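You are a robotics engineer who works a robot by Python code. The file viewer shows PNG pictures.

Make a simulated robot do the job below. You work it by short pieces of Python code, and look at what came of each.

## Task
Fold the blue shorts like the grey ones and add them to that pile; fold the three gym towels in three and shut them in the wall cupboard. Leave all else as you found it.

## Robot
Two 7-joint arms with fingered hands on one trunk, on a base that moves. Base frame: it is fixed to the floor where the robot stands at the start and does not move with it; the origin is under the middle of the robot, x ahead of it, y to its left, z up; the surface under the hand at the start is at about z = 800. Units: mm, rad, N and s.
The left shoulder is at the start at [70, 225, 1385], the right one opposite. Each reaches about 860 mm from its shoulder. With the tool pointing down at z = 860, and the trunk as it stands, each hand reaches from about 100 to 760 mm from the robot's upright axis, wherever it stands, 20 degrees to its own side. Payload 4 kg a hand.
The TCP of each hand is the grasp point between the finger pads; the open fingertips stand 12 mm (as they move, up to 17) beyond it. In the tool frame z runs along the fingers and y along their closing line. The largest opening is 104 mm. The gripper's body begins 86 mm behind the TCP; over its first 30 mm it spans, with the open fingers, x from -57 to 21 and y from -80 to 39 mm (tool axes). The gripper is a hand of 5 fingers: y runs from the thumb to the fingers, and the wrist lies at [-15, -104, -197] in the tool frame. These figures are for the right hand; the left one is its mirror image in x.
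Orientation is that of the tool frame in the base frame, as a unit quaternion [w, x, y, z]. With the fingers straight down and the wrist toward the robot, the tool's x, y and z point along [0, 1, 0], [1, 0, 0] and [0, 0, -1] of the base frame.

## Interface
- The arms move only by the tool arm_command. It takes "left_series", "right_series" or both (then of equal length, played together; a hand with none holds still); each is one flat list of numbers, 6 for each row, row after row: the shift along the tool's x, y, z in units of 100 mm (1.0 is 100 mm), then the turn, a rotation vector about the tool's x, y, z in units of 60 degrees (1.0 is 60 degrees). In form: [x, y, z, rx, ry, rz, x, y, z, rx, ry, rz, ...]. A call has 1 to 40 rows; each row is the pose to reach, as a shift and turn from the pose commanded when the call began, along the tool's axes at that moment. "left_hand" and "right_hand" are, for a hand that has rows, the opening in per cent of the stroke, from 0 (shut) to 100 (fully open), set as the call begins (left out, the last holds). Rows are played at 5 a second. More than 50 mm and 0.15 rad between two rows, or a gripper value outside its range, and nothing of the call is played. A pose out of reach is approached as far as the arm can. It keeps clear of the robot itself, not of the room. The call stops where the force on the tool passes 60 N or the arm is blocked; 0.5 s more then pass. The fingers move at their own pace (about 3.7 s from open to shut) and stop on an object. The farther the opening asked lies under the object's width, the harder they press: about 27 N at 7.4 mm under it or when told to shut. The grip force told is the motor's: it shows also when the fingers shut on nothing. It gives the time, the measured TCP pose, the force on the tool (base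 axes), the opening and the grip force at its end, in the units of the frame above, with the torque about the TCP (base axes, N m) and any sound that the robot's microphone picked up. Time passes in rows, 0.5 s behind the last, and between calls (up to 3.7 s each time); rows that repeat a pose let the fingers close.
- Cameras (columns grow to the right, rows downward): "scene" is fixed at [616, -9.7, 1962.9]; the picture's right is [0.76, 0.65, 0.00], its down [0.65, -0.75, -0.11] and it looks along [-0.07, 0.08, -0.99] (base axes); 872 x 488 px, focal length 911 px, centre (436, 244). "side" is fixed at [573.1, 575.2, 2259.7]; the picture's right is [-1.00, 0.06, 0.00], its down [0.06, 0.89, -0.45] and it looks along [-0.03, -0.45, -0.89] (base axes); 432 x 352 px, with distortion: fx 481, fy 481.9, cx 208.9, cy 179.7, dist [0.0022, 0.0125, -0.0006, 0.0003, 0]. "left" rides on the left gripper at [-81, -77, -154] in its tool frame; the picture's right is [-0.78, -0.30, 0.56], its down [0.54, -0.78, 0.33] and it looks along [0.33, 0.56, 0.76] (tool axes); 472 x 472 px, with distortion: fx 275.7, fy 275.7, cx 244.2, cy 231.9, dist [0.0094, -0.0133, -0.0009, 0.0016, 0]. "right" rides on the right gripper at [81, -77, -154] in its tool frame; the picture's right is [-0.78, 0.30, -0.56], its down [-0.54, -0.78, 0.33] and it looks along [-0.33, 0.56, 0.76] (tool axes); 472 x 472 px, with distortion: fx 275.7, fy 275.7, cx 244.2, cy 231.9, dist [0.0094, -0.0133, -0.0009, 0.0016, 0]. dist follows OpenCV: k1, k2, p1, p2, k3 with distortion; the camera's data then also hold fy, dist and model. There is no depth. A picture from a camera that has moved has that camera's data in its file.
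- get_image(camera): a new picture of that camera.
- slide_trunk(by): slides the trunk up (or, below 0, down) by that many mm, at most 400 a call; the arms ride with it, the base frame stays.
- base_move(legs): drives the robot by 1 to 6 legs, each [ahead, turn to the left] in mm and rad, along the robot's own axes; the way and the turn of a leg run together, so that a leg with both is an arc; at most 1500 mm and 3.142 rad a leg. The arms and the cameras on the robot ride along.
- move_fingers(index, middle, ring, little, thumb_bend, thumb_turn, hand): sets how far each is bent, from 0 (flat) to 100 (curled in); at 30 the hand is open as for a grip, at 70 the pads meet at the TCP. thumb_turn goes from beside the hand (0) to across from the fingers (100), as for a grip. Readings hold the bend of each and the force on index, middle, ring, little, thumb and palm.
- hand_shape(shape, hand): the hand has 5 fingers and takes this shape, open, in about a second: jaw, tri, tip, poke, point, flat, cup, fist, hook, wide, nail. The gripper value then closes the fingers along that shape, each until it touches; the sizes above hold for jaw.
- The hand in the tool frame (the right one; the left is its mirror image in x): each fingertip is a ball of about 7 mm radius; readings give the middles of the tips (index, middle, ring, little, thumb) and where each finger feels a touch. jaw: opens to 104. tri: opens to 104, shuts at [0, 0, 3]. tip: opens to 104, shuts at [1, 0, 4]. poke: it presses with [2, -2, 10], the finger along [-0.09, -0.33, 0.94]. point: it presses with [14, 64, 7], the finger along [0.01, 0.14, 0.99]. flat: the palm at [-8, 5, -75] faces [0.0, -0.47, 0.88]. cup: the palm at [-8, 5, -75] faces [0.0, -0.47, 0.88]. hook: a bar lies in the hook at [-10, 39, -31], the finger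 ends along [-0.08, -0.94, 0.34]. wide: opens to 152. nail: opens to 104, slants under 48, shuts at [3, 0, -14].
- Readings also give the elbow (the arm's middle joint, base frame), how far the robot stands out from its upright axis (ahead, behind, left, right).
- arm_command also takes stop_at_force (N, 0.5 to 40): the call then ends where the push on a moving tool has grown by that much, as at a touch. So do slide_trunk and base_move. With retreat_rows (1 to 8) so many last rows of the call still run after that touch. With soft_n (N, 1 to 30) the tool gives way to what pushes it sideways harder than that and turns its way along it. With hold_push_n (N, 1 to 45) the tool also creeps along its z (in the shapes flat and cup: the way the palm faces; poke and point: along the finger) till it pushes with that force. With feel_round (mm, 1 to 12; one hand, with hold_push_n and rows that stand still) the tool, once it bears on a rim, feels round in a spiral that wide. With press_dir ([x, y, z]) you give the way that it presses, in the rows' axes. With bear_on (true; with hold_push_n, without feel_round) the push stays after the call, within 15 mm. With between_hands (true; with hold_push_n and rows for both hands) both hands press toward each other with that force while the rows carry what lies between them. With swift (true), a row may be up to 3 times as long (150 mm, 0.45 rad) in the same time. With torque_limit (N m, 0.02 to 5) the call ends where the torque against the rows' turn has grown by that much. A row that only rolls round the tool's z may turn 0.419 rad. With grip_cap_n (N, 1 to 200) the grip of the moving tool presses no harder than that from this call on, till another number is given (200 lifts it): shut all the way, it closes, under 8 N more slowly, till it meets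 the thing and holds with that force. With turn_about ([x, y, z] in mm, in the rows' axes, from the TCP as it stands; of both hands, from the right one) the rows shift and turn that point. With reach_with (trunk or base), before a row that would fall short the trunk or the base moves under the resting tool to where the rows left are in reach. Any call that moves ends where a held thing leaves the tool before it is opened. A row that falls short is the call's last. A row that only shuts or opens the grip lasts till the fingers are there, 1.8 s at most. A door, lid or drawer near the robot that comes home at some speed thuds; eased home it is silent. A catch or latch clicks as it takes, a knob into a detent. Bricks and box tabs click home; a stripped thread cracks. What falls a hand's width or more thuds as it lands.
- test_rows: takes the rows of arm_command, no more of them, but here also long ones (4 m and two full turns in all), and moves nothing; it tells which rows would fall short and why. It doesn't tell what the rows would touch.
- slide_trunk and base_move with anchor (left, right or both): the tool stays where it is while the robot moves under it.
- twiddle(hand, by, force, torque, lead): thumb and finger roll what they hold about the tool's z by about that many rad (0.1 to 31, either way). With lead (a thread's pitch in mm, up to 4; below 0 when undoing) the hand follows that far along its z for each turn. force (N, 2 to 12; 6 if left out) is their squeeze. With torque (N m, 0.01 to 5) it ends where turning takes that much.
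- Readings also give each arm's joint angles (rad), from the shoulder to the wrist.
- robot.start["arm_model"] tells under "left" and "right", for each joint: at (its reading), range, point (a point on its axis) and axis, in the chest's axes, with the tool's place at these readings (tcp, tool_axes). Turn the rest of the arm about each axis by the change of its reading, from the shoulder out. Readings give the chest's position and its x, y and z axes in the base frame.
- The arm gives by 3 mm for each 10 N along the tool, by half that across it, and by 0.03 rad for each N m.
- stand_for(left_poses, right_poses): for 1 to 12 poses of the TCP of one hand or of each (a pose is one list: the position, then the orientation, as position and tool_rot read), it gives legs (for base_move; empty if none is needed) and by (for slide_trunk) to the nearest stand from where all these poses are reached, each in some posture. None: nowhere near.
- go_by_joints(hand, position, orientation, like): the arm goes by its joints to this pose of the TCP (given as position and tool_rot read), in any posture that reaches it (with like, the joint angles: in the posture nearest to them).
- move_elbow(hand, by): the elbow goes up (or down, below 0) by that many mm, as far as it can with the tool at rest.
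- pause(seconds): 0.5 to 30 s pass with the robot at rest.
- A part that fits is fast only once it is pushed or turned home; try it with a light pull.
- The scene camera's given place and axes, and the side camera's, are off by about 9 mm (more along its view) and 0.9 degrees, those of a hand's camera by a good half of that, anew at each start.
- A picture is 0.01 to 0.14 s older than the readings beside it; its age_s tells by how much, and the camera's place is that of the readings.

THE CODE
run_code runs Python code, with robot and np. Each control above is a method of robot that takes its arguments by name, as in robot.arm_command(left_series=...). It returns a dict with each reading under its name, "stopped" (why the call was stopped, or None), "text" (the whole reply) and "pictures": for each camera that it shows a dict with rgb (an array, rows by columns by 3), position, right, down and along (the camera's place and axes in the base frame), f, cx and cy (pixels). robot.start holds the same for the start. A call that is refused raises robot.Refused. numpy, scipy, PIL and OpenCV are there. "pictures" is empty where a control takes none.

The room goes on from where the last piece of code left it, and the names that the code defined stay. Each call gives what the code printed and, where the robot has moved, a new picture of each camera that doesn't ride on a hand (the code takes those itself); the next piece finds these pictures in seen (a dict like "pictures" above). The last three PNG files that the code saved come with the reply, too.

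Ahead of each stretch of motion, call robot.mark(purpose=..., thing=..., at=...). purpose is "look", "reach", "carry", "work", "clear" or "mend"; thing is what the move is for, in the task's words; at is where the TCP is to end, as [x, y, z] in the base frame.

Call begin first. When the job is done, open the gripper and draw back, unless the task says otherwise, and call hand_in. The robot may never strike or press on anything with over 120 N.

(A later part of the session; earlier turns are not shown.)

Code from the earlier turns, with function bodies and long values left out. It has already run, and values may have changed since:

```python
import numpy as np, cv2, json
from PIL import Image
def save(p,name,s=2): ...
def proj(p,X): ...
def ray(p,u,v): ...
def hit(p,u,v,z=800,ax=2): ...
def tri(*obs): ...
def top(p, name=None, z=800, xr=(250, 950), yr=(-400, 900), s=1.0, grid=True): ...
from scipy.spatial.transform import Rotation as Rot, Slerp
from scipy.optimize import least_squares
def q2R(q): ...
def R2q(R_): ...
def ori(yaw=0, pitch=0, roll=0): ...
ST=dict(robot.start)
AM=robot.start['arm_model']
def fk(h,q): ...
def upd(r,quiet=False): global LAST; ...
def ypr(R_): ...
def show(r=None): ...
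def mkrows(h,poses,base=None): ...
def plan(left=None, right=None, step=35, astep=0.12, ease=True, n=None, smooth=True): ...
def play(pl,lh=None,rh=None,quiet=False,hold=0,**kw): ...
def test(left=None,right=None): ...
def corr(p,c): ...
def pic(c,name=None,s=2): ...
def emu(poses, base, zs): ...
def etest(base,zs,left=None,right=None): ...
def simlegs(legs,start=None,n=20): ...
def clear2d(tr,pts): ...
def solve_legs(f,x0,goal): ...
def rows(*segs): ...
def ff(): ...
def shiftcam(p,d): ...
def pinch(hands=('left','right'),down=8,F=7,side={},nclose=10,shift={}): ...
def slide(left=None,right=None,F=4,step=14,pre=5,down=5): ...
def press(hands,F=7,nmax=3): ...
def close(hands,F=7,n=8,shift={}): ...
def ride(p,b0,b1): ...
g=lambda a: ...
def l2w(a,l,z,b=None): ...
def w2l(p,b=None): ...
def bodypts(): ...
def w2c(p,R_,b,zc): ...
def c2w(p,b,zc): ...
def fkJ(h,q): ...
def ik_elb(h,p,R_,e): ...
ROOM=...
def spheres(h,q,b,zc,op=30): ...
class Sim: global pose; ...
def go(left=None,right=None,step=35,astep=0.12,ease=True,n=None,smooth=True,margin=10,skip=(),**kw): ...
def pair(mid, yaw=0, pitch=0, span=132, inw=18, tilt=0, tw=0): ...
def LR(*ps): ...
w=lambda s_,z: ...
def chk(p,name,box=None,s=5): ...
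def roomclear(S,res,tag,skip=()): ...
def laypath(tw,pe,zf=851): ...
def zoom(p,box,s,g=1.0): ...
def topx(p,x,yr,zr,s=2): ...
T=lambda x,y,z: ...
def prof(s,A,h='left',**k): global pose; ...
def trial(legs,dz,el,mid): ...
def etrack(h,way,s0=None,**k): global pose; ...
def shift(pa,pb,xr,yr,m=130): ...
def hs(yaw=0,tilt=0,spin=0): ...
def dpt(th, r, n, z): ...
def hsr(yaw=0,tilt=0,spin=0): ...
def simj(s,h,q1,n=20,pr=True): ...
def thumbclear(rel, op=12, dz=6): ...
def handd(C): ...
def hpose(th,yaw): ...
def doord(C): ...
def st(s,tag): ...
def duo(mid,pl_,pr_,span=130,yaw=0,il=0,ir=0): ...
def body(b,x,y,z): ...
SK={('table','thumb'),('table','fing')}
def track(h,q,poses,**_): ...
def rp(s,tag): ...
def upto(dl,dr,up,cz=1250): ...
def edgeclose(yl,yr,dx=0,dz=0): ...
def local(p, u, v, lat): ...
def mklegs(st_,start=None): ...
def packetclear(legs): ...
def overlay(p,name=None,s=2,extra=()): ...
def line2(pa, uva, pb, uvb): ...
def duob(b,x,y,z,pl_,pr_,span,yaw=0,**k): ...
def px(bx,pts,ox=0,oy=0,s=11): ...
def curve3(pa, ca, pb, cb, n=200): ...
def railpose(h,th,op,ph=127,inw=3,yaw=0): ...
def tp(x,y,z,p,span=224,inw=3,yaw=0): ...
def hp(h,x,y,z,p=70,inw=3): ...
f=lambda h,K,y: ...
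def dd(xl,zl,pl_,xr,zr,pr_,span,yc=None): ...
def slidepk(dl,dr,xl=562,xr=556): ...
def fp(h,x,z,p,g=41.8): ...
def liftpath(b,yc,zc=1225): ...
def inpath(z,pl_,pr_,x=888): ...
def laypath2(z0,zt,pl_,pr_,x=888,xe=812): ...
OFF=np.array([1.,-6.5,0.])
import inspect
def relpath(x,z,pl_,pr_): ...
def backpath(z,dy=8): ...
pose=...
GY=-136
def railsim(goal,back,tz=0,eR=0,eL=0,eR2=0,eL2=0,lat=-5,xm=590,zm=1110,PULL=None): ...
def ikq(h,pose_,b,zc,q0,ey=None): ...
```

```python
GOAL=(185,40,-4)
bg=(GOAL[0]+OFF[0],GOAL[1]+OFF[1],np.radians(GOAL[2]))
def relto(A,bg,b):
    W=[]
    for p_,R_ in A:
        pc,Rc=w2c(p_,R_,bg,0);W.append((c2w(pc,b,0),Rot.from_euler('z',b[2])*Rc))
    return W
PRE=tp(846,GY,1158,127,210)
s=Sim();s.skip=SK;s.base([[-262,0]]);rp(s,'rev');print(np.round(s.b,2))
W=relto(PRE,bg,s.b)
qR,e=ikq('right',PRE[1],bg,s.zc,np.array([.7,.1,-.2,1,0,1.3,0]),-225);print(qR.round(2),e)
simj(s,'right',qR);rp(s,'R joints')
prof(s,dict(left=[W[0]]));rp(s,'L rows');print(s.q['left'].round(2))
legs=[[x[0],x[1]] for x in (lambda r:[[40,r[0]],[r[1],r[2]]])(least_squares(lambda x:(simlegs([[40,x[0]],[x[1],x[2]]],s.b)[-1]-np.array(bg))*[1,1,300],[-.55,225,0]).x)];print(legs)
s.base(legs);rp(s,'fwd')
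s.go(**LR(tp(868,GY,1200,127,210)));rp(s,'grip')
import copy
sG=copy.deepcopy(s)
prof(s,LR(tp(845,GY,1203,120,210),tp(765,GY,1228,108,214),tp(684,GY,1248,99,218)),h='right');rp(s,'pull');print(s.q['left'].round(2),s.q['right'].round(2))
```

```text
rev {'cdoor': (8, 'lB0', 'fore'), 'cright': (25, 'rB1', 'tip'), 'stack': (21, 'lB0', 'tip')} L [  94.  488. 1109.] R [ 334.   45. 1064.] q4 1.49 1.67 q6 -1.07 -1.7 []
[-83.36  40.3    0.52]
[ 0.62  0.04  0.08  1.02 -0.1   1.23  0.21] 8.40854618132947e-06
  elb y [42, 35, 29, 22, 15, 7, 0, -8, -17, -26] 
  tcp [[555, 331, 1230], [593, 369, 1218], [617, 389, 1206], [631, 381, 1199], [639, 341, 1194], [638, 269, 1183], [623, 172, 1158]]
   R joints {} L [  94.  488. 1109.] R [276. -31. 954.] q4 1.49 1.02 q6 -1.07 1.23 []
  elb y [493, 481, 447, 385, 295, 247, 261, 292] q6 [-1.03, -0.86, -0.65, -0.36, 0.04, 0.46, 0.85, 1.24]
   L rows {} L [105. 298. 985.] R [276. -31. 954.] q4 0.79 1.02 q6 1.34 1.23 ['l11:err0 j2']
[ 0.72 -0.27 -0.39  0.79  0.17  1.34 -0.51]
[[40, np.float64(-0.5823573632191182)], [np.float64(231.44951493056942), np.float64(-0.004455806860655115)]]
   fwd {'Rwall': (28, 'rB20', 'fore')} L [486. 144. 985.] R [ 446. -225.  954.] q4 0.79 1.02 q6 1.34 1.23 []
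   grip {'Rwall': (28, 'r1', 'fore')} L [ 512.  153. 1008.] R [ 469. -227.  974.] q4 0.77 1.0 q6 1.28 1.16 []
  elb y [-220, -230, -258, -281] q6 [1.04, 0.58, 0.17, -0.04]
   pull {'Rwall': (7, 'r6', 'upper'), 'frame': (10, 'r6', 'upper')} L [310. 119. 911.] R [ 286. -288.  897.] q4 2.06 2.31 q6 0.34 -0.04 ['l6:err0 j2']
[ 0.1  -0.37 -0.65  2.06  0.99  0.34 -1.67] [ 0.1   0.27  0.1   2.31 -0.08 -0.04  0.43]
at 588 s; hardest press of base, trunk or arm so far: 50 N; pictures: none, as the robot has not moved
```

```python
s=Sim();s.skip=SK;s.base([[-262,0]]);s.res={};sR=copy.deepcopy(s)
q0=s.q['right'].copy()
for i in range(1,13):
    s.q['right']=q0+(qR-q0)*i/12;s.res={};s.probe('');print(s.res['self'],end=' ')
print()
def cpose(b,x,y,z,yaw,p,roll=0): return (c2w([x,y,0],b,z),ori(np.degrees(b[2])+yaw,p,roll))
for yw in(0,15,30):
  for lat in(-200,-260):
    s=copy.deepcopy(sR);b=s.b
    Rw=[cpose(b,700,-100,1225,-15,62),cpose(b,670,lat+20,1190,yw,85),cpose(b,660,lat,1165,yw,108),W[1]]
    Lw=[cpose(b,690,95,1228,-22,48),cpose(b,660,50,1200,-10,80),cpose(b,655,10,1170,0,106),W[0]]
    s.go(left=Lw,right=Rw);rp(s,f'{yw} {lat}');print('      ',s.q['left'].round(2),s.q['right'].round(2))
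```

```text
(14, '', 'cam/cam') (30, '', 'cam/cam') (41, '', 'thumb/cam') (44, '', 'tip/fing') (47, '', 'tip/fing') (56, '', 'tip/fing') (72, '', 'tip/fing') (97, '', 'tip/fing') (127, '', 'tip/tip') (162, '', 'tip/tip') (207, '', 'tip/tip') (260, '', 'tip/tip') 
   0 -200 {'self': (-5, '0', 'cam/cam')} L [105. 301. 985.] R [ 358. -130. 1020.] q4 0.79 1.02 q6 1.34 -1.46 ['l13:err0 j2']
       [ 0.72 -0.26 -0.41  0.79  0.2   1.34 -0.52] [ 0.84  0.49 -0.97  1.02 -2.16 -1.46  2.86]
   0 -260 {'self': (-5, '0', 'cam/cam')} L [105. 301. 985.] R [ 356. -128. 1016.] q4 0.79 1.02 q6 1.34 -1.45 ['l13:err0 j2']
       [ 0.72 -0.26 -0.41  0.79  0.2   1.34 -0.52] [ 0.82  0.48 -0.93  1.02 -2.19 -1.45  2.87]
   15 -200 {'self': (-5, '0', 'cam/cam')} L [105. 302. 985.] R [259.  19. 964.] q4 0.79 1.02 q6 1.34 1.29 ['l14:err0 j2']
       [ 0.72 -0.25 -0.42  0.79  0.21  1.34 -0.52] [ 0.66 -0.14  0.42  1.02 -0.5   1.29  0.41]
   15 -260 {'self': (-5, '0', 'cam/cam')} L [105. 302. 985.] R [256.  29. 968.] q4 0.79 1.02 q6 1.34 1.31 ['l14:err0 j2']
       [ 0.72 -0.25 -0.42  0.79  0.21  1.34 -0.52] [ 0.68 -0.17  0.49  1.02 -0.58  1.31  0.44]
   30 -200 {'self': (-5, '0', 'cam/cam')} L [105. 310. 986.] R [258.  22. 966.] q4 0.79 1.02 q6 1.35 1.3 ['l15:err7 j2']
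       [ 0.74 -0.23 -0.5   0.79  0.29  1.35 -0.55] [ 0.67 -0.15  0.45  1.02 -0.53  1.3   0.42]
   30 -260 {'self': (-5, '0', 'cam/cam')} L [105. 310. 986.] R [259.  16. 963.] q4 0.79 1.02 q6 1.35 1.28 ['l15:err7 j2']
       [ 0.74 -0.23 -0.5   0.79  0.29  1.35 -0.55] [ 0.66 -0.13  0.4   1.02 -0.47  1.28  0.4 ]
at 588 s; hardest press of base, trunk or arm so far: 50 N; pictures: none, as the robot has not moved
```

```python
robot.mark(purpose='clear',thing='wall cupboard',at=[521,370,1234])
upd(robot.base_move(legs=[[-262,0]]))
a=pic('left');b=pic('right');SHELF2=(a,b)
Image.fromarray(np.hstack([overlay(a),overlay(b)])).save('a.png')
```

```text
t 589.8 stopped: None base [-87.8, 39.3, 0.52] chest z 1210.8
  left [520.5, 437.6, 1232.6] ypr [ 0.1 38.6 -0.3] F [-0.3, 1.8, 2.1] open 28.1 grip 0.1 elb [91.0, 489.0, 1109.0]
  right [521.1, 301.4, 1232.3] ypr [-0.1 55.7 -0.1] F [0.0, -0.1, 0.6] open 31.2 grip 0.0 elb [332.0, 46.0, 1063.0]
  extra {'hardest press of base, trunk or arm so far': '50 N', 'stops so far': 2}
at 590 s; hardest press of base, trunk or arm so far: 50 N; pictures: scene, side, a.png
```

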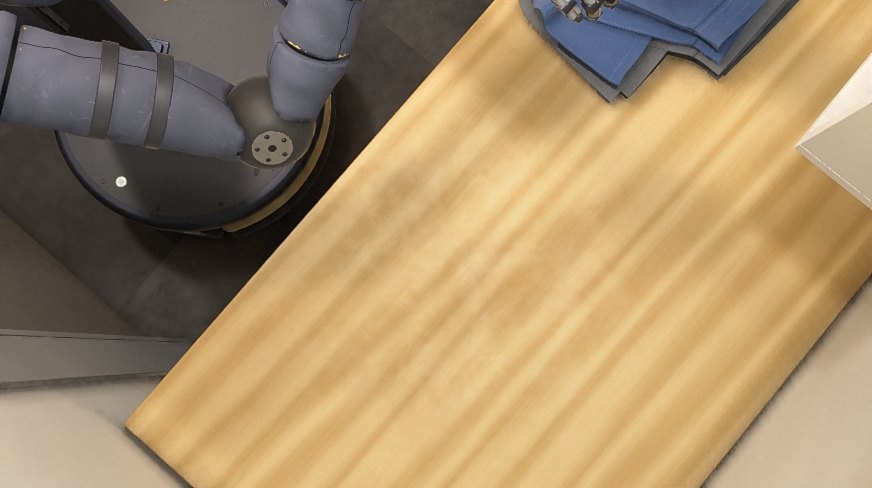

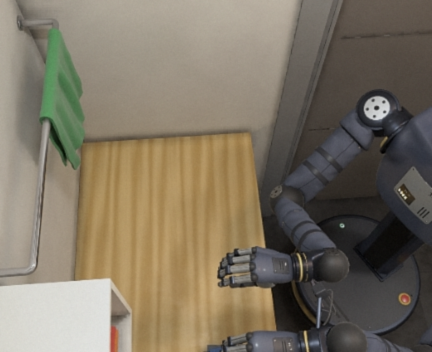

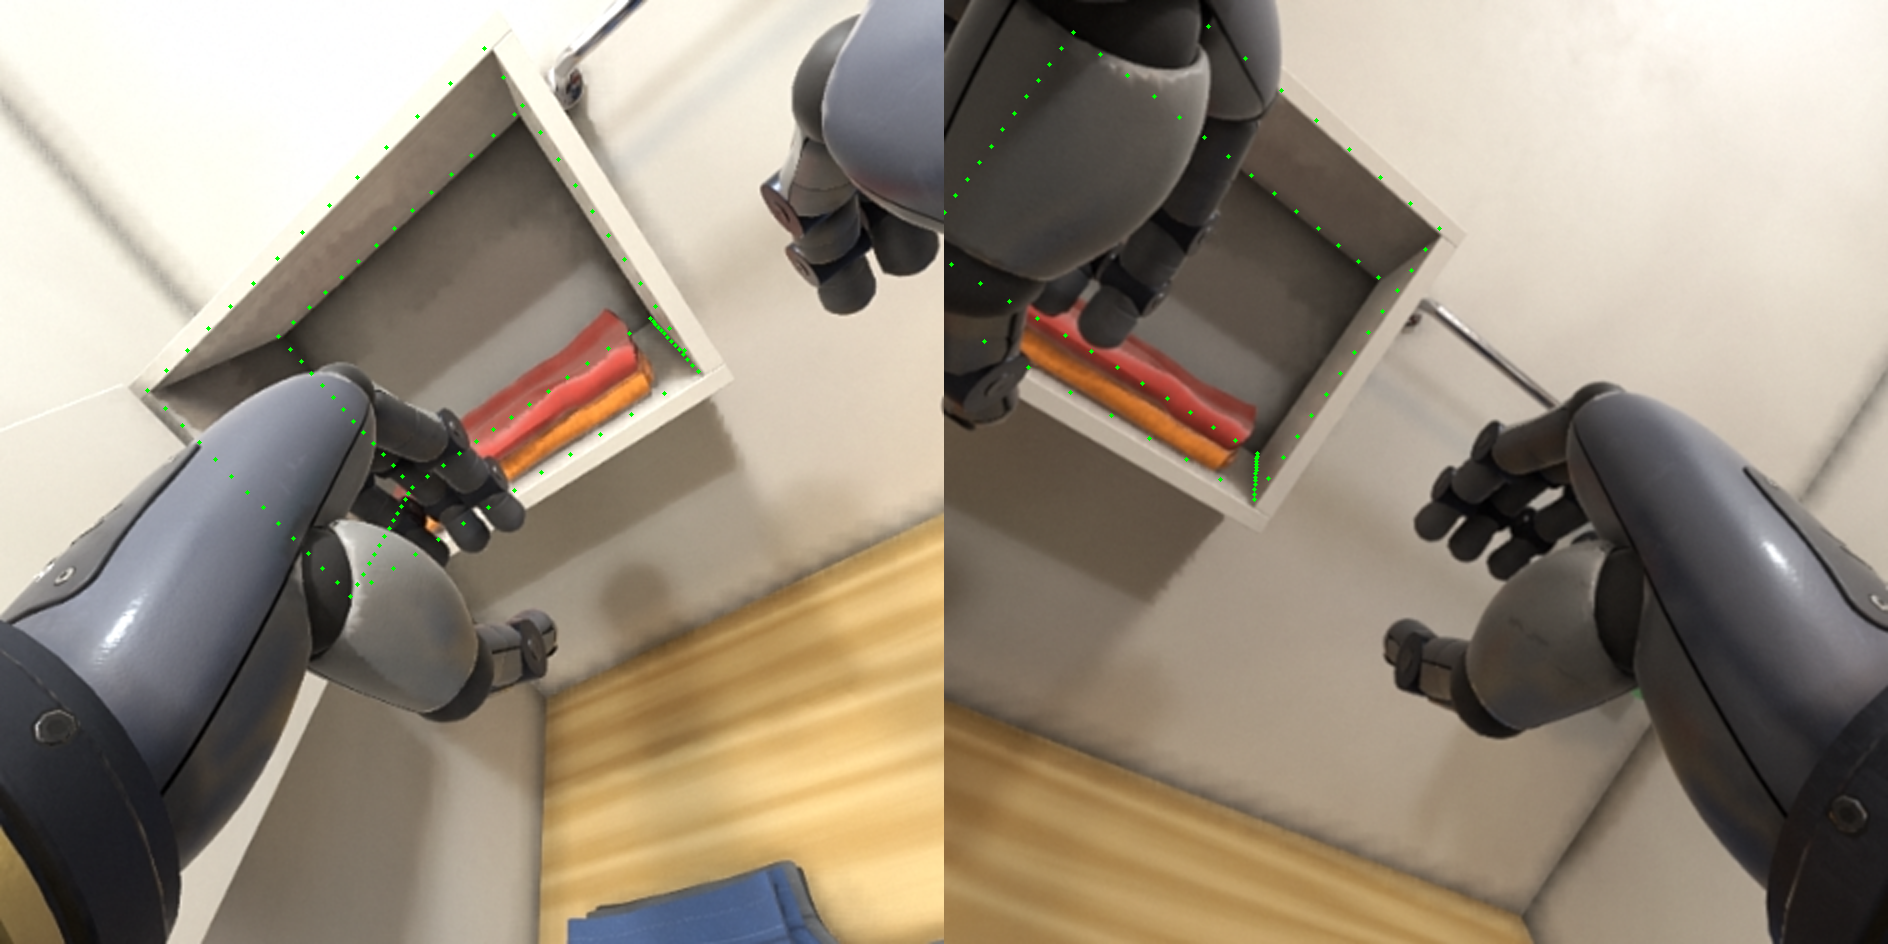

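```python
bL=(215,145,345,250);bR=(35,140,165,245)
Image.fromarray(np.hstack([zoom(a,bL,7,.8),zoom(b,bR,7,.8)])).save('a.png')
```

```text
at 590 s; hardest press of base, trunk or arm so far: 50 N; pictures: a.png
```

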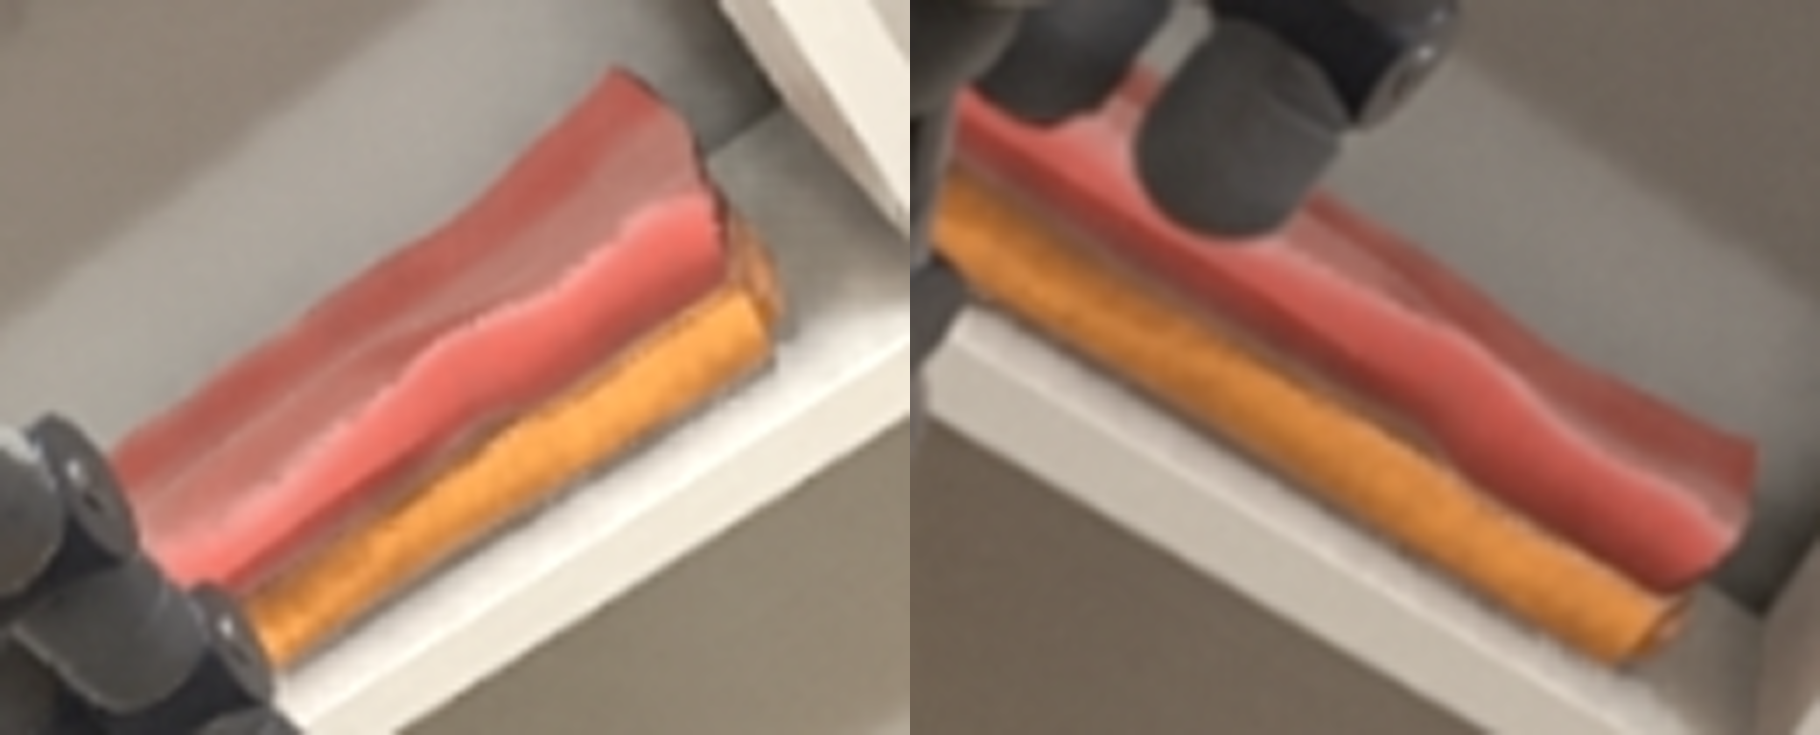

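```python
for nm,ua,ub in[('red far R',(615,68),(1755,440)),('red near top R',(712,205),(1735,540)),('orange near bottom R',(770,360),(1622,665)),('orange near top',(745,290),(1660,605))]:
    A_=px(bL,[ua],s=7)[0];B_=px(bR,[ub],ox=910,s=7)[0];X,e=tri((a,*A_),(b,*B_));print(nm,(X-OFF).round(),e)
for u in[(450,335),(250,490),(640,215)]: print('red near top',(hit(a,*px(bL,[u],s=7)[0],795+OFF[0],0)-OFF).round())
for u in[(450,225),(200,395),(610,72)]: print('red far top',(hit(a,*px(bL,[u],s=7)[0],915+OFF[0],0)-OFF).round())
b=ST['robot x, y, heading'];W=relto(PRE,bg,b)
Rw=[cpose(b,700,-100,1225,-12,62),cpose(b,670,-205,1190,22,85),cpose(b,660,-228,1165,22,108),W[1]]
Lw=[cpose(b,690,98,1228,-22,48),cpose(b,660,50,1200,-10,80),cpose(b,655,10,1170,0,106),W[0]]
s=Sim();s.skip=SK;s.go(left=Lw,right=Rw);rp(s,'arms');print(s.q)
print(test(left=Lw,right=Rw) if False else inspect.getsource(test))
```

```text
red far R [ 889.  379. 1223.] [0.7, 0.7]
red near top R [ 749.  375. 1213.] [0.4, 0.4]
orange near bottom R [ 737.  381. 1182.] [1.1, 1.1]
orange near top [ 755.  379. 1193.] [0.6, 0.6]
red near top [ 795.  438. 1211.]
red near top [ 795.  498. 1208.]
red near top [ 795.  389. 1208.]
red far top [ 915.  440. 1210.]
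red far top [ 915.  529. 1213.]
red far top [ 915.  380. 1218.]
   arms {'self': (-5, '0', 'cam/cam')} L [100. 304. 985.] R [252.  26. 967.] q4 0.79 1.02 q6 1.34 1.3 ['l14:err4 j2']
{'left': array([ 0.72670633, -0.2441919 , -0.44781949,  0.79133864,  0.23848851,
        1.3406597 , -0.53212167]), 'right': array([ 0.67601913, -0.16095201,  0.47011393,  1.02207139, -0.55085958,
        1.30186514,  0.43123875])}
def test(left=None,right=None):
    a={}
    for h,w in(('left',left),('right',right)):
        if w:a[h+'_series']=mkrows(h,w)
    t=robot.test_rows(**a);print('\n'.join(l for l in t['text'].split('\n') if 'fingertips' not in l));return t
at 590 s; hardest press of base, trunk or arm so far: 50 N; pictures: none, as the robot has not moved
```

```python
ROOM['stack']=((765,375,1172),(925,648,1220))
robot.mark(purpose='reach',thing='green gym towel',at=[846,GY,1158])
r=go(left=Lw,right=Rw,skip=SK)
print(ST['left_joint angles'],ST['right_joint angles'])
```

```text
Traceback (most recent call last):
  File "code226", line 3, in <module>
    r=go(left=Lw,right=Rw,skip=SK)
  File "code61", line 74, in go
    if bad: raise Exception(f'clearance {bad}')
            ^^^^^^^^^^^^^^^^^^^^^^^^^^^^^^^^^^^
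Exception: clearance {'self': (-5, '0', 'cam/cam')}
at 590 s; hardest press of base, trunk or arm so far: 50 N; pictures: none, as the robot has not moved
```

```python
Rw=[cpose(b,675,-75,1230,-27,59),cpose(b,680,-150,1212,-5,70),cpose(b,670,-210,1188,22,88),cpose(b,660,-228,1165,22,108),W[1]]
Lw=[cpose(b,715,102,1231,-29,42),cpose(b,690,85,1220,-22,56),cpose(b,662,48,1197,-10,82),cpose(b,655,10,1170,0,106),W[0]]
s=Sim();s.skip=SK;s.go(left=Lw,right=Rw);rp(s,'arms');print(s.q)
r=go(left=Lw,right=Rw,skip=SK)
print(ST['left_joint angles'],ST['right_joint angles'])
```

```text
arms {'self': (-4, '0', 'cam/cam')} L [100. 305. 985.] R [252.  27. 968.] q4 0.79 1.02 q6 1.34 1.31 ['l15:err1 j2']
{'left': array([ 0.72846787, -0.24067235, -0.45711774,  0.79133908,  0.24904986,
        1.34166489, -0.53627059]), 'right': array([ 0.67882755, -0.16632627,  0.48179647,  1.02206913, -0.56336558,
        1.30526274,  0.43688928])}
Traceback (most recent call last):
  File "code227", line 4, in <module>
    r=go(left=Lw,right=Rw,skip=SK)
  File "code61", line 74, in go
    if bad: raise Exception(f'clearance {bad}')
            ^^^^^^^^^^^^^^^^^^^^^^^^^^^^^^^^^^^
Exception: clearance {'self': (-4, '0', 'cam/cam')}
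at 590 s; hardest press of base, trunk or arm so far: 50 N; pictures: none, as the robot has not moved
```

```python
r=play(plan(left=Lw,right=Rw))
print(ST['left_joint angles'],ST['right_joint angles'])
```

```text
t 595.4 stopped: None base [-87.8, 39.3, 0.52] chest z 1210.7
  left [499.2, 346.4, 1159.2] ypr [ 31.3 127.2   1.8] F [-0.6, 1.3, 5.3] open 28.1 grip 0.1 elb [111.0, 382.0, 1020.0]
  right [616.4, 172.4, 1159.5] ypr [ 36.3 127.1  -1.6] F [0.7, 2.9, 0.8] open 31.2 grip 0.0 elb [259.0, -2.0, 954.0]
  extra {"left joints allow a turn about the tool's z of": [1.571, -0.698], "right joints allow a turn about the tool's z of": [0.524, -2.967], 'hardest press of base, trunk or arm so far': '50 N', 'stops so far': 2}
[0.932, -0.023, -1.173, 0.834, -2.124, -1.518, 2.334] [0.623, -0.066, 0.265, 1.051, -0.323, 1.243, 0.332]
at 595 s; hardest press of base, trunk or arm so far: 50 N; pictures: scene, side
```

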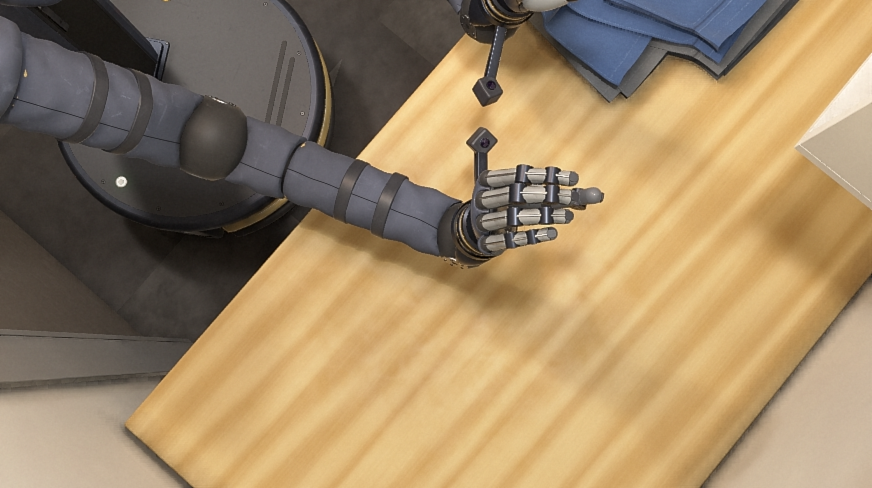

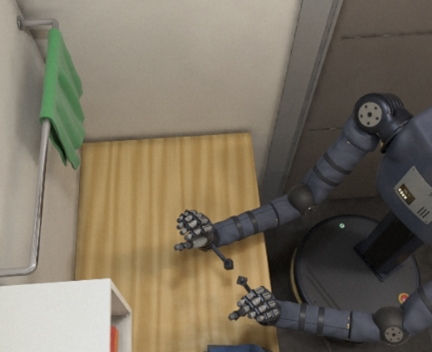

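```python
f=lambda x:[[40,x[0]],[x[1],x[2]]]
g1=np.array([bg[0]-90*np.cos(bg[2]),bg[1]-90*np.sin(bg[2])+6,bg[2]])
legs=[[float(u),float(v)] for u,v in solve_legs(f,[-.55,140,0],g1)];print(legs)
s=Sim();s.skip=SK;s.base(legs);rp(s,'fwd')
robot.mark(purpose='reach',thing='green gym towel',at=[756,GY+10,1158])
upd(robot.base_move(legs=legs))
a=pic('left');b=pic('right');V1=(a,b)
Image.fromarray(np.hstack([zoom(a,(0,0,472,472),2),zoom(b,(0,0,472,472),2)])).save('a.png')
chk(pic('scene'),'b.png')
```

```text
[[40.0, -0.504835681226732], [145.9483124730363, -0.08497748885304168]]
   fwd {} L [ 448.  221. 1021.] R [ 359. -182.  954.] q4 0.83 1.05 q6 -1.52 1.24 []
t 598.8 stopped: None base [97.5, 49.1, -0.078] chest z 1210.8
  left [755.9, -26.3, 1160.0] ypr [ -2.7 127.1   1.8] F [0.4, 1.1, 5.8] open 28.1 grip 0.0 elb [454.0, 220.0, 1021.0]
  right [754.9, -235.9, 1160.5] ypr [  2.5 127.2  -1.7] F [2.0, 1.1, 1.3] open 31.2 grip 0.1 elb [362.0, -182.0, 954.0]
  extra {'hardest press of base, trunk or arm so far': '50 N', 'stops so far': 2}
box (497, 371, 613, 488) mm/px 0.174
at 599 s; hardest press of base, trunk or arm so far: 50 N; pictures: scene, side, a.png, b.png
```

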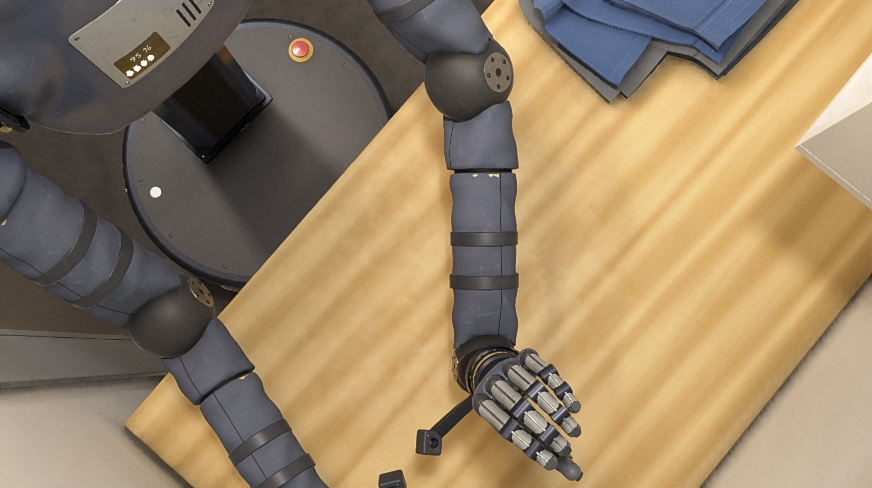

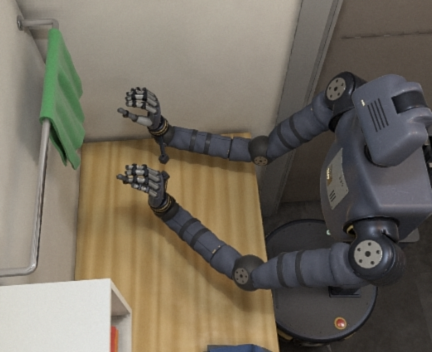

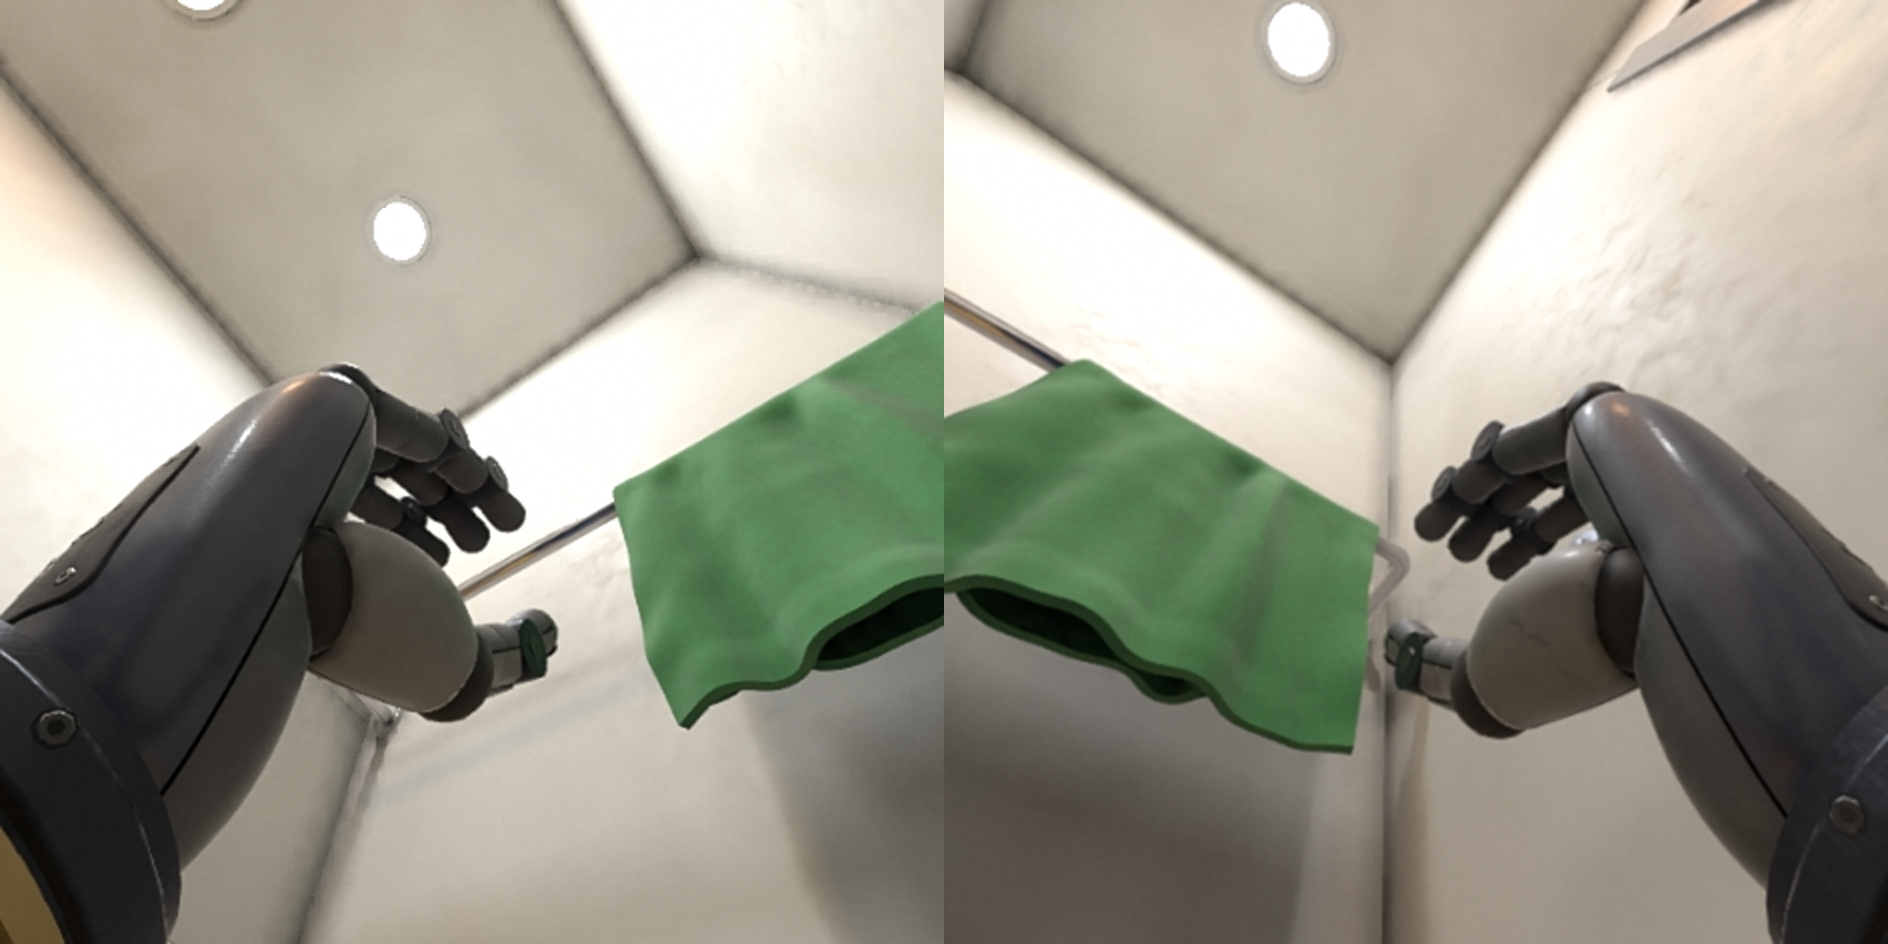

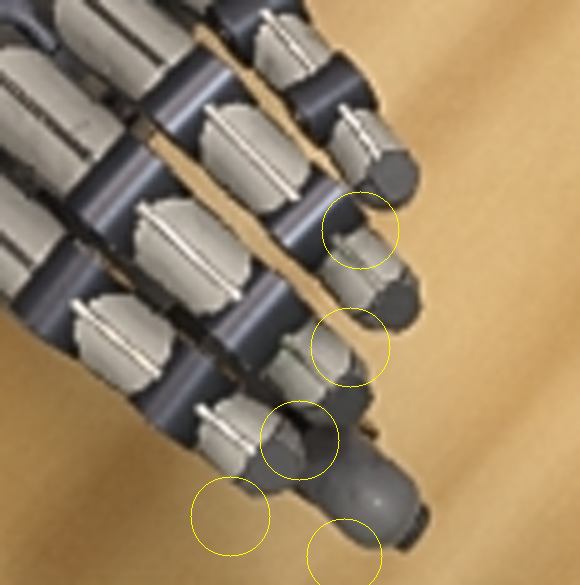

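```python
OFF[:]=[2,-11,0]
robot.mark(purpose='reach',thing='green gym towel',at=[844,GY,1160])
upd(robot.base_move(legs=[[86,-0.010]]))
a=pic('left');b=pic('right');V2=(a,b)
bxL1=(310,300,410,375);bxR1=(120,320,220,395)
Image.fromarray(np.hstack([zoom(a,(0,0,472,472),2),zoom(b,(0,0,472,472),2)])).save('a.png')
```

```text
t 600.5 stopped: None base [188.4, 38.9, -0.085] chest z 1210.8
  left [841.6, -40.4, 1160.3] ypr [ -3.3 127.2   1.8] F [0.7, 1.6, 5.4] open 28.1 grip 0.1 elb [543.0, 209.0, 1021.0]
  right [838.5, -249.9, 1160.8] ypr [  1.8 127.3  -1.7] F [1.6, 2.1, 0.6] open 31.2 grip 0.0 elb [447.0, -192.0, 954.0]
  extra {'hardest press of base, trunk or arm so far': '50 N', 'stops so far': 2}
at 600 s; hardest press of base, trunk or arm so far: 50 N; pictures: scene, side, a.png
```

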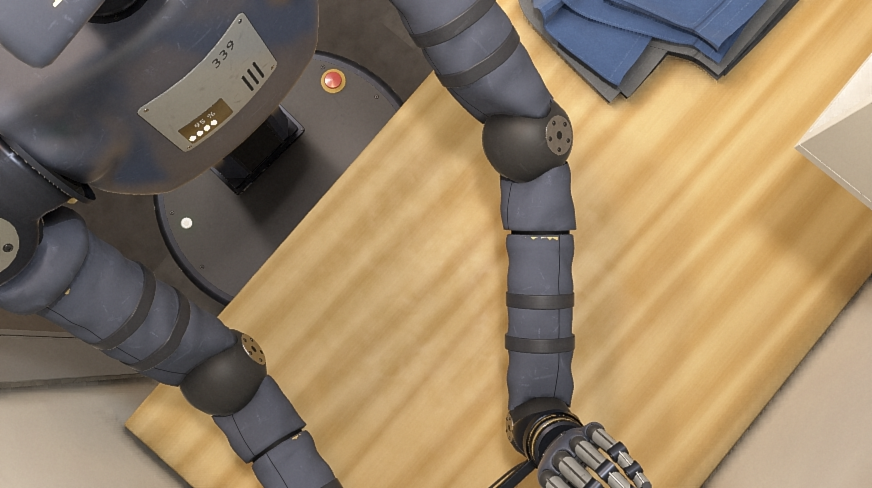

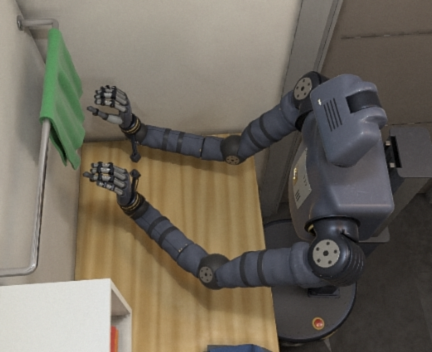

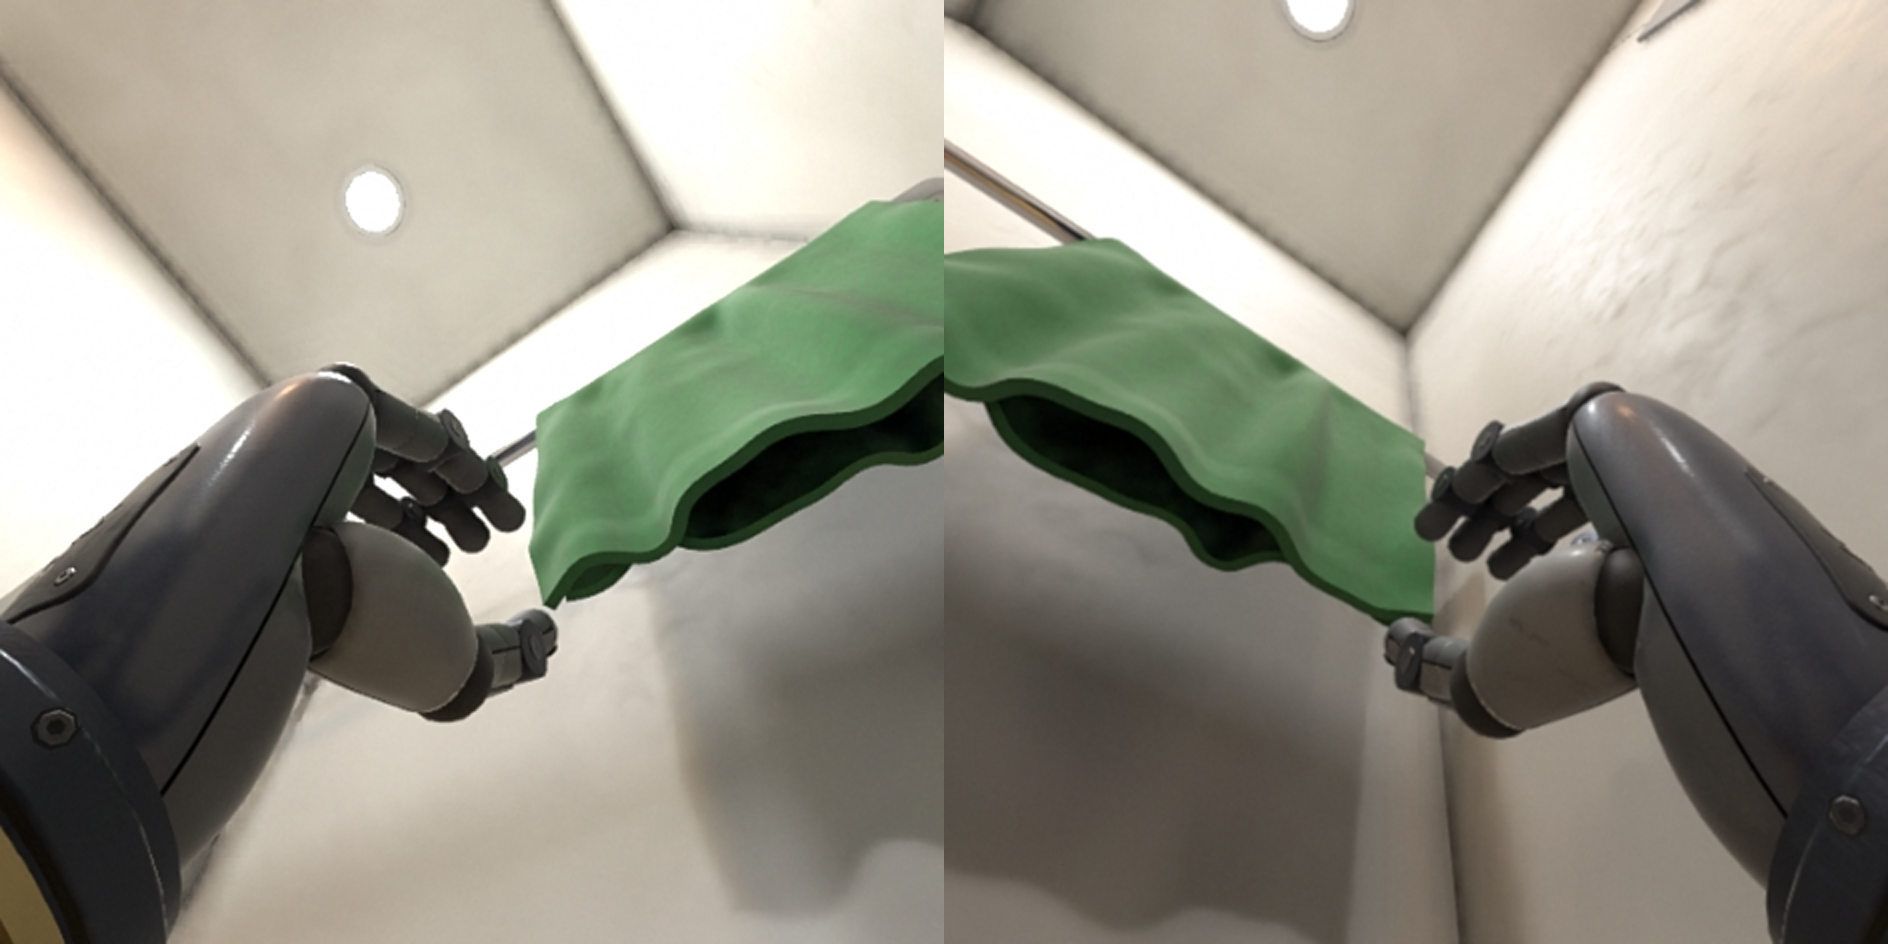

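```python
bxL1=(325,305,425,380);bxL2=(260,240,360,315);bxR1=(112,315,212,390);bxR2=(150,245,250,320)
Image.fromarray(np.vstack([np.hstack([zoom(V1[0],bxL1,9,.6),zoom(V2[0],bxL2,9,.6)]),np.hstack([zoom(V1[1],bxR1,9,.6),zoom(V2[1],bxR2,9,.6)])])).save('a.png')
```

```text
at 600 s; hardest press of base, trunk or arm so far: 50 N; pictures: a.png
```

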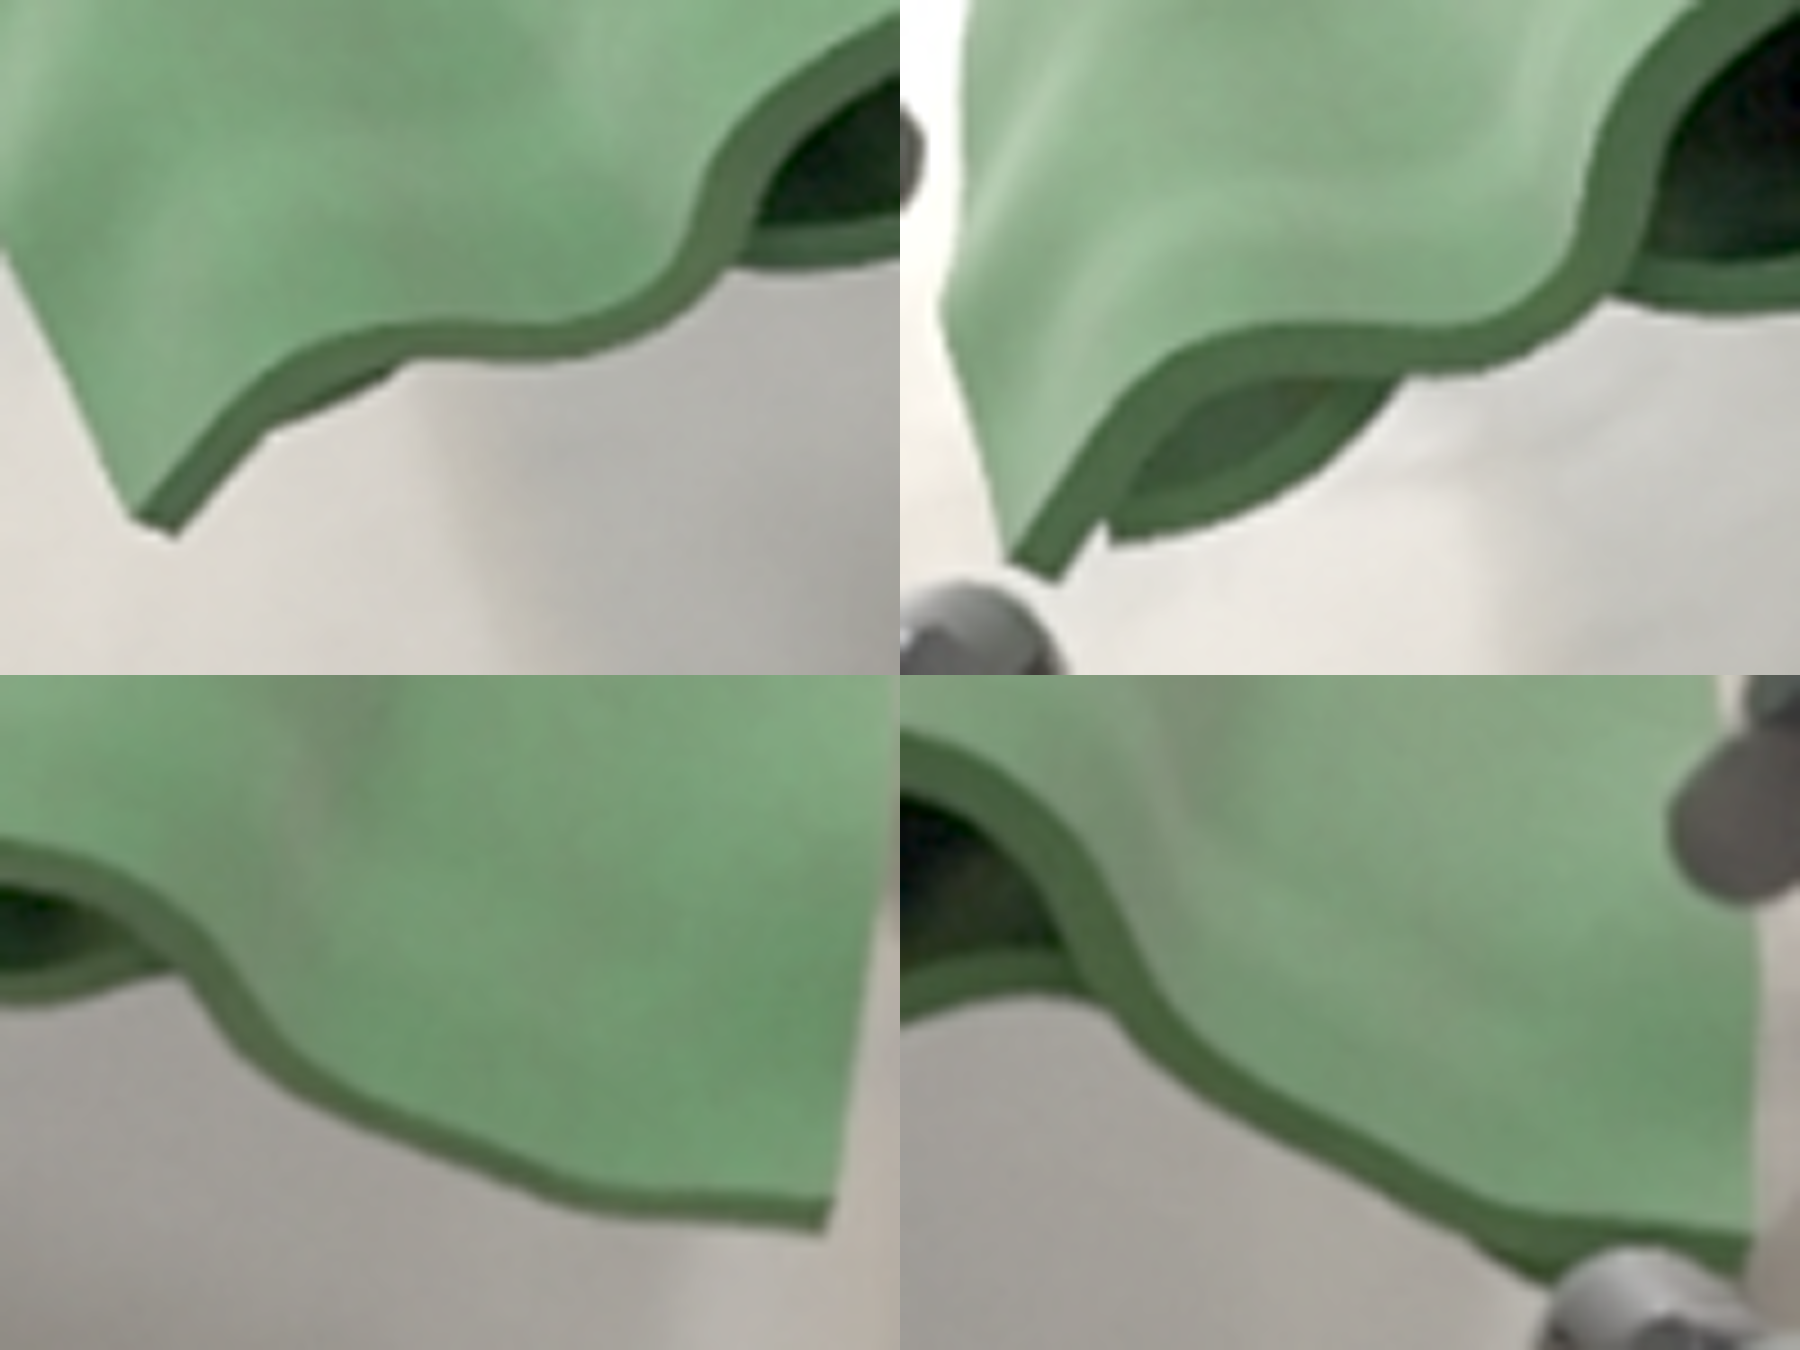

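```python
L1c=px(bxL1,[(135,515),(200,435),(270,368),(350,332),(440,320),(540,323),(620,302),(675,258),(705,180)],s=9)
L2c=px(bxL2,[(1008,560),(1060,480),(1120,400),(1200,345),(1290,322),(1400,325),(1480,320),(1545,285),(1578,220),(1595,140),(1640,60)],ox=900,s=9)
R1c=px(bxR1,[(832,1197),(720,1192),(600,1185),(500,1150),(390,1110),(290,1055),(240,985),(190,915)],oy=675,s=9)
R2c=px(bxR2,[(1755,1237),(1640,1218),(1510,1205),(1400,1150),(1290,1097),(1190,1025),(1140,940),(1090,850),(1030,785)],ox=900,oy=675,s=9)
print('L corner',tri((V1[0],*L1c[0]),(V2[0],*L2c[0])));print('R corner',tri((V1[1],*R1c[0]),(V2[1],*R2c[0])))
for X,e in curve3(V1[0],L1c,V2[0],L2c): print('L',(X-OFF).round(1),e)
for X,e in curve3(V1[1],R1c,V2[1],R2c): print('R',(X-OFF).round(1),e)
for z in(1180,1184,1188):
    print(z,'L',[(hit(V2[0],*u,z)-OFF)[:2].round().tolist() for u in L2c[:8]])
    print(z,'R',[(hit(V2[1],*u,z)-OFF)[:2].round().tolist() for u in R2c[:8]])
for z in(1195,1205): print('back L',z,[(hit(V2[0],*u,z)-OFF)[:2].round().tolist() for u in px(bxL2,[(1105,515),(1230,485),(1330,405)],ox=900,s=9)])
for h in('left','right'):
    P_,R_=pose(h);print(h,[(P_+R_.apply(t_)-OFF).round().tolist() for t_ in ST[h+'_fingertips']])
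```

```text
L corner (array([ 878.7,  -33.9, 1184.9]), [0.2, 0.2])
R corner (array([ 871.2, -274.6, 1186.5]), [0.6, 0.6])
L [ 876.7  -22.9 1184.9] [0.2, 0.2]
L [ 871.9  -32.4 1185.9] [0.1, 0.1]
L [ 867.8  -41.9 1186.2] [0.0, 0.0]
L [ 867.   -50.2 1185.7] [0.0, 0.0]
L [ 869.6  -57.8 1185.5] [0.0, 0.0]
L [ 874.7  -65.1 1185.6] [0.0, 0.0]
L [ 879.6  -71.8 1188.7] [0.1, 0.1]
L [ 877.6  -78.2 1189.1] [0.0, 0.0]
L [ 870.9  -84.2 1189.6] [0.0, 0.0]
R [ 870.6 -263.8 1188. ] [0.0, 0.0]
R [ 873.6 -252.2 1185.8] [0.1, 0.1]
R [ 878.2 -240.9 1185.1] [0.1, 0.1]
R [ 877.2 -228.9 1183.4] [0.1, 0.1]
R [ 877.1 -216.7 1182.7] [0.0, 0.0]
R [ 872.5 -204.2 1180. ] [0.1, 0.1]
R [ 866.5 -195.9 1179.6] [0.0, 0.0]
R [ 863.6 -188.6 1182. ] [0.0, 0.0]
1180 L [[873.0, -25.0], [869.0, -34.0], [864.0, -42.0], [863.0, -50.0], [865.0, -58.0], [870.0, -65.0], [873.0, -71.0], [873.0, -77.0]]
1180 R [[865.0, -261.0], [869.0, -251.0], [874.0, -240.0], [875.0, -229.0], [875.0, -218.0], [874.0, -207.0], [869.0, -199.0], [864.0, -191.0]]
1184 L [[876.0, -24.0], [871.0, -32.0], [867.0, -41.0], [866.0, -49.0], [868.0, -57.0], [873.0, -64.0], [876.0, -70.0], [876.0, -76.0]]
1184 R [[868.0, -263.0], [872.0, -253.0], [877.0, -242.0], [878.0, -230.0], [878.0, -219.0], [876.0, -208.0], [871.0, -200.0], [866.0, -192.0]]
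1188 L [[879.0, -22.0], [874.0, -31.0], [869.0, -40.0], [868.0, -48.0], [870.0, -56.0], [876.0, -64.0], [879.0, -70.0], [878.0, -76.0]]
1188 R [[870.0, -265.0], [874.0, -255.0], [880.0, -244.0], [880.0, -232.0], [881.0, -220.0], [879.0, -209.0], [874.0, -201.0], [868.0, -192.0]]
back L 1195 [[884.0, -29.0], [887.0, -41.0], [884.0, -53.0]]
back L 1205 [[890.0, -26.0], [894.0, -38.0], [891.0, -50.0]]
left [[829.0, -36.0, 1180.0], [830.0, -19.0, 1181.0], [828.0, -1.0, 1179.0], [817.0, 15.0, 1174.0], [855.0, -29.0, 1144.0]]
right [[827.0, -232.0, 1180.0], [826.0, -250.0, 1181.0], [825.0, -266.0, 1179.0], [814.0, -281.0, 1173.0], [853.0, -239.0, 1144.0]]
at 600 s; hardest press of base, trunk or arm so far: 50 N; pictures: none, as the robot has not moved
```

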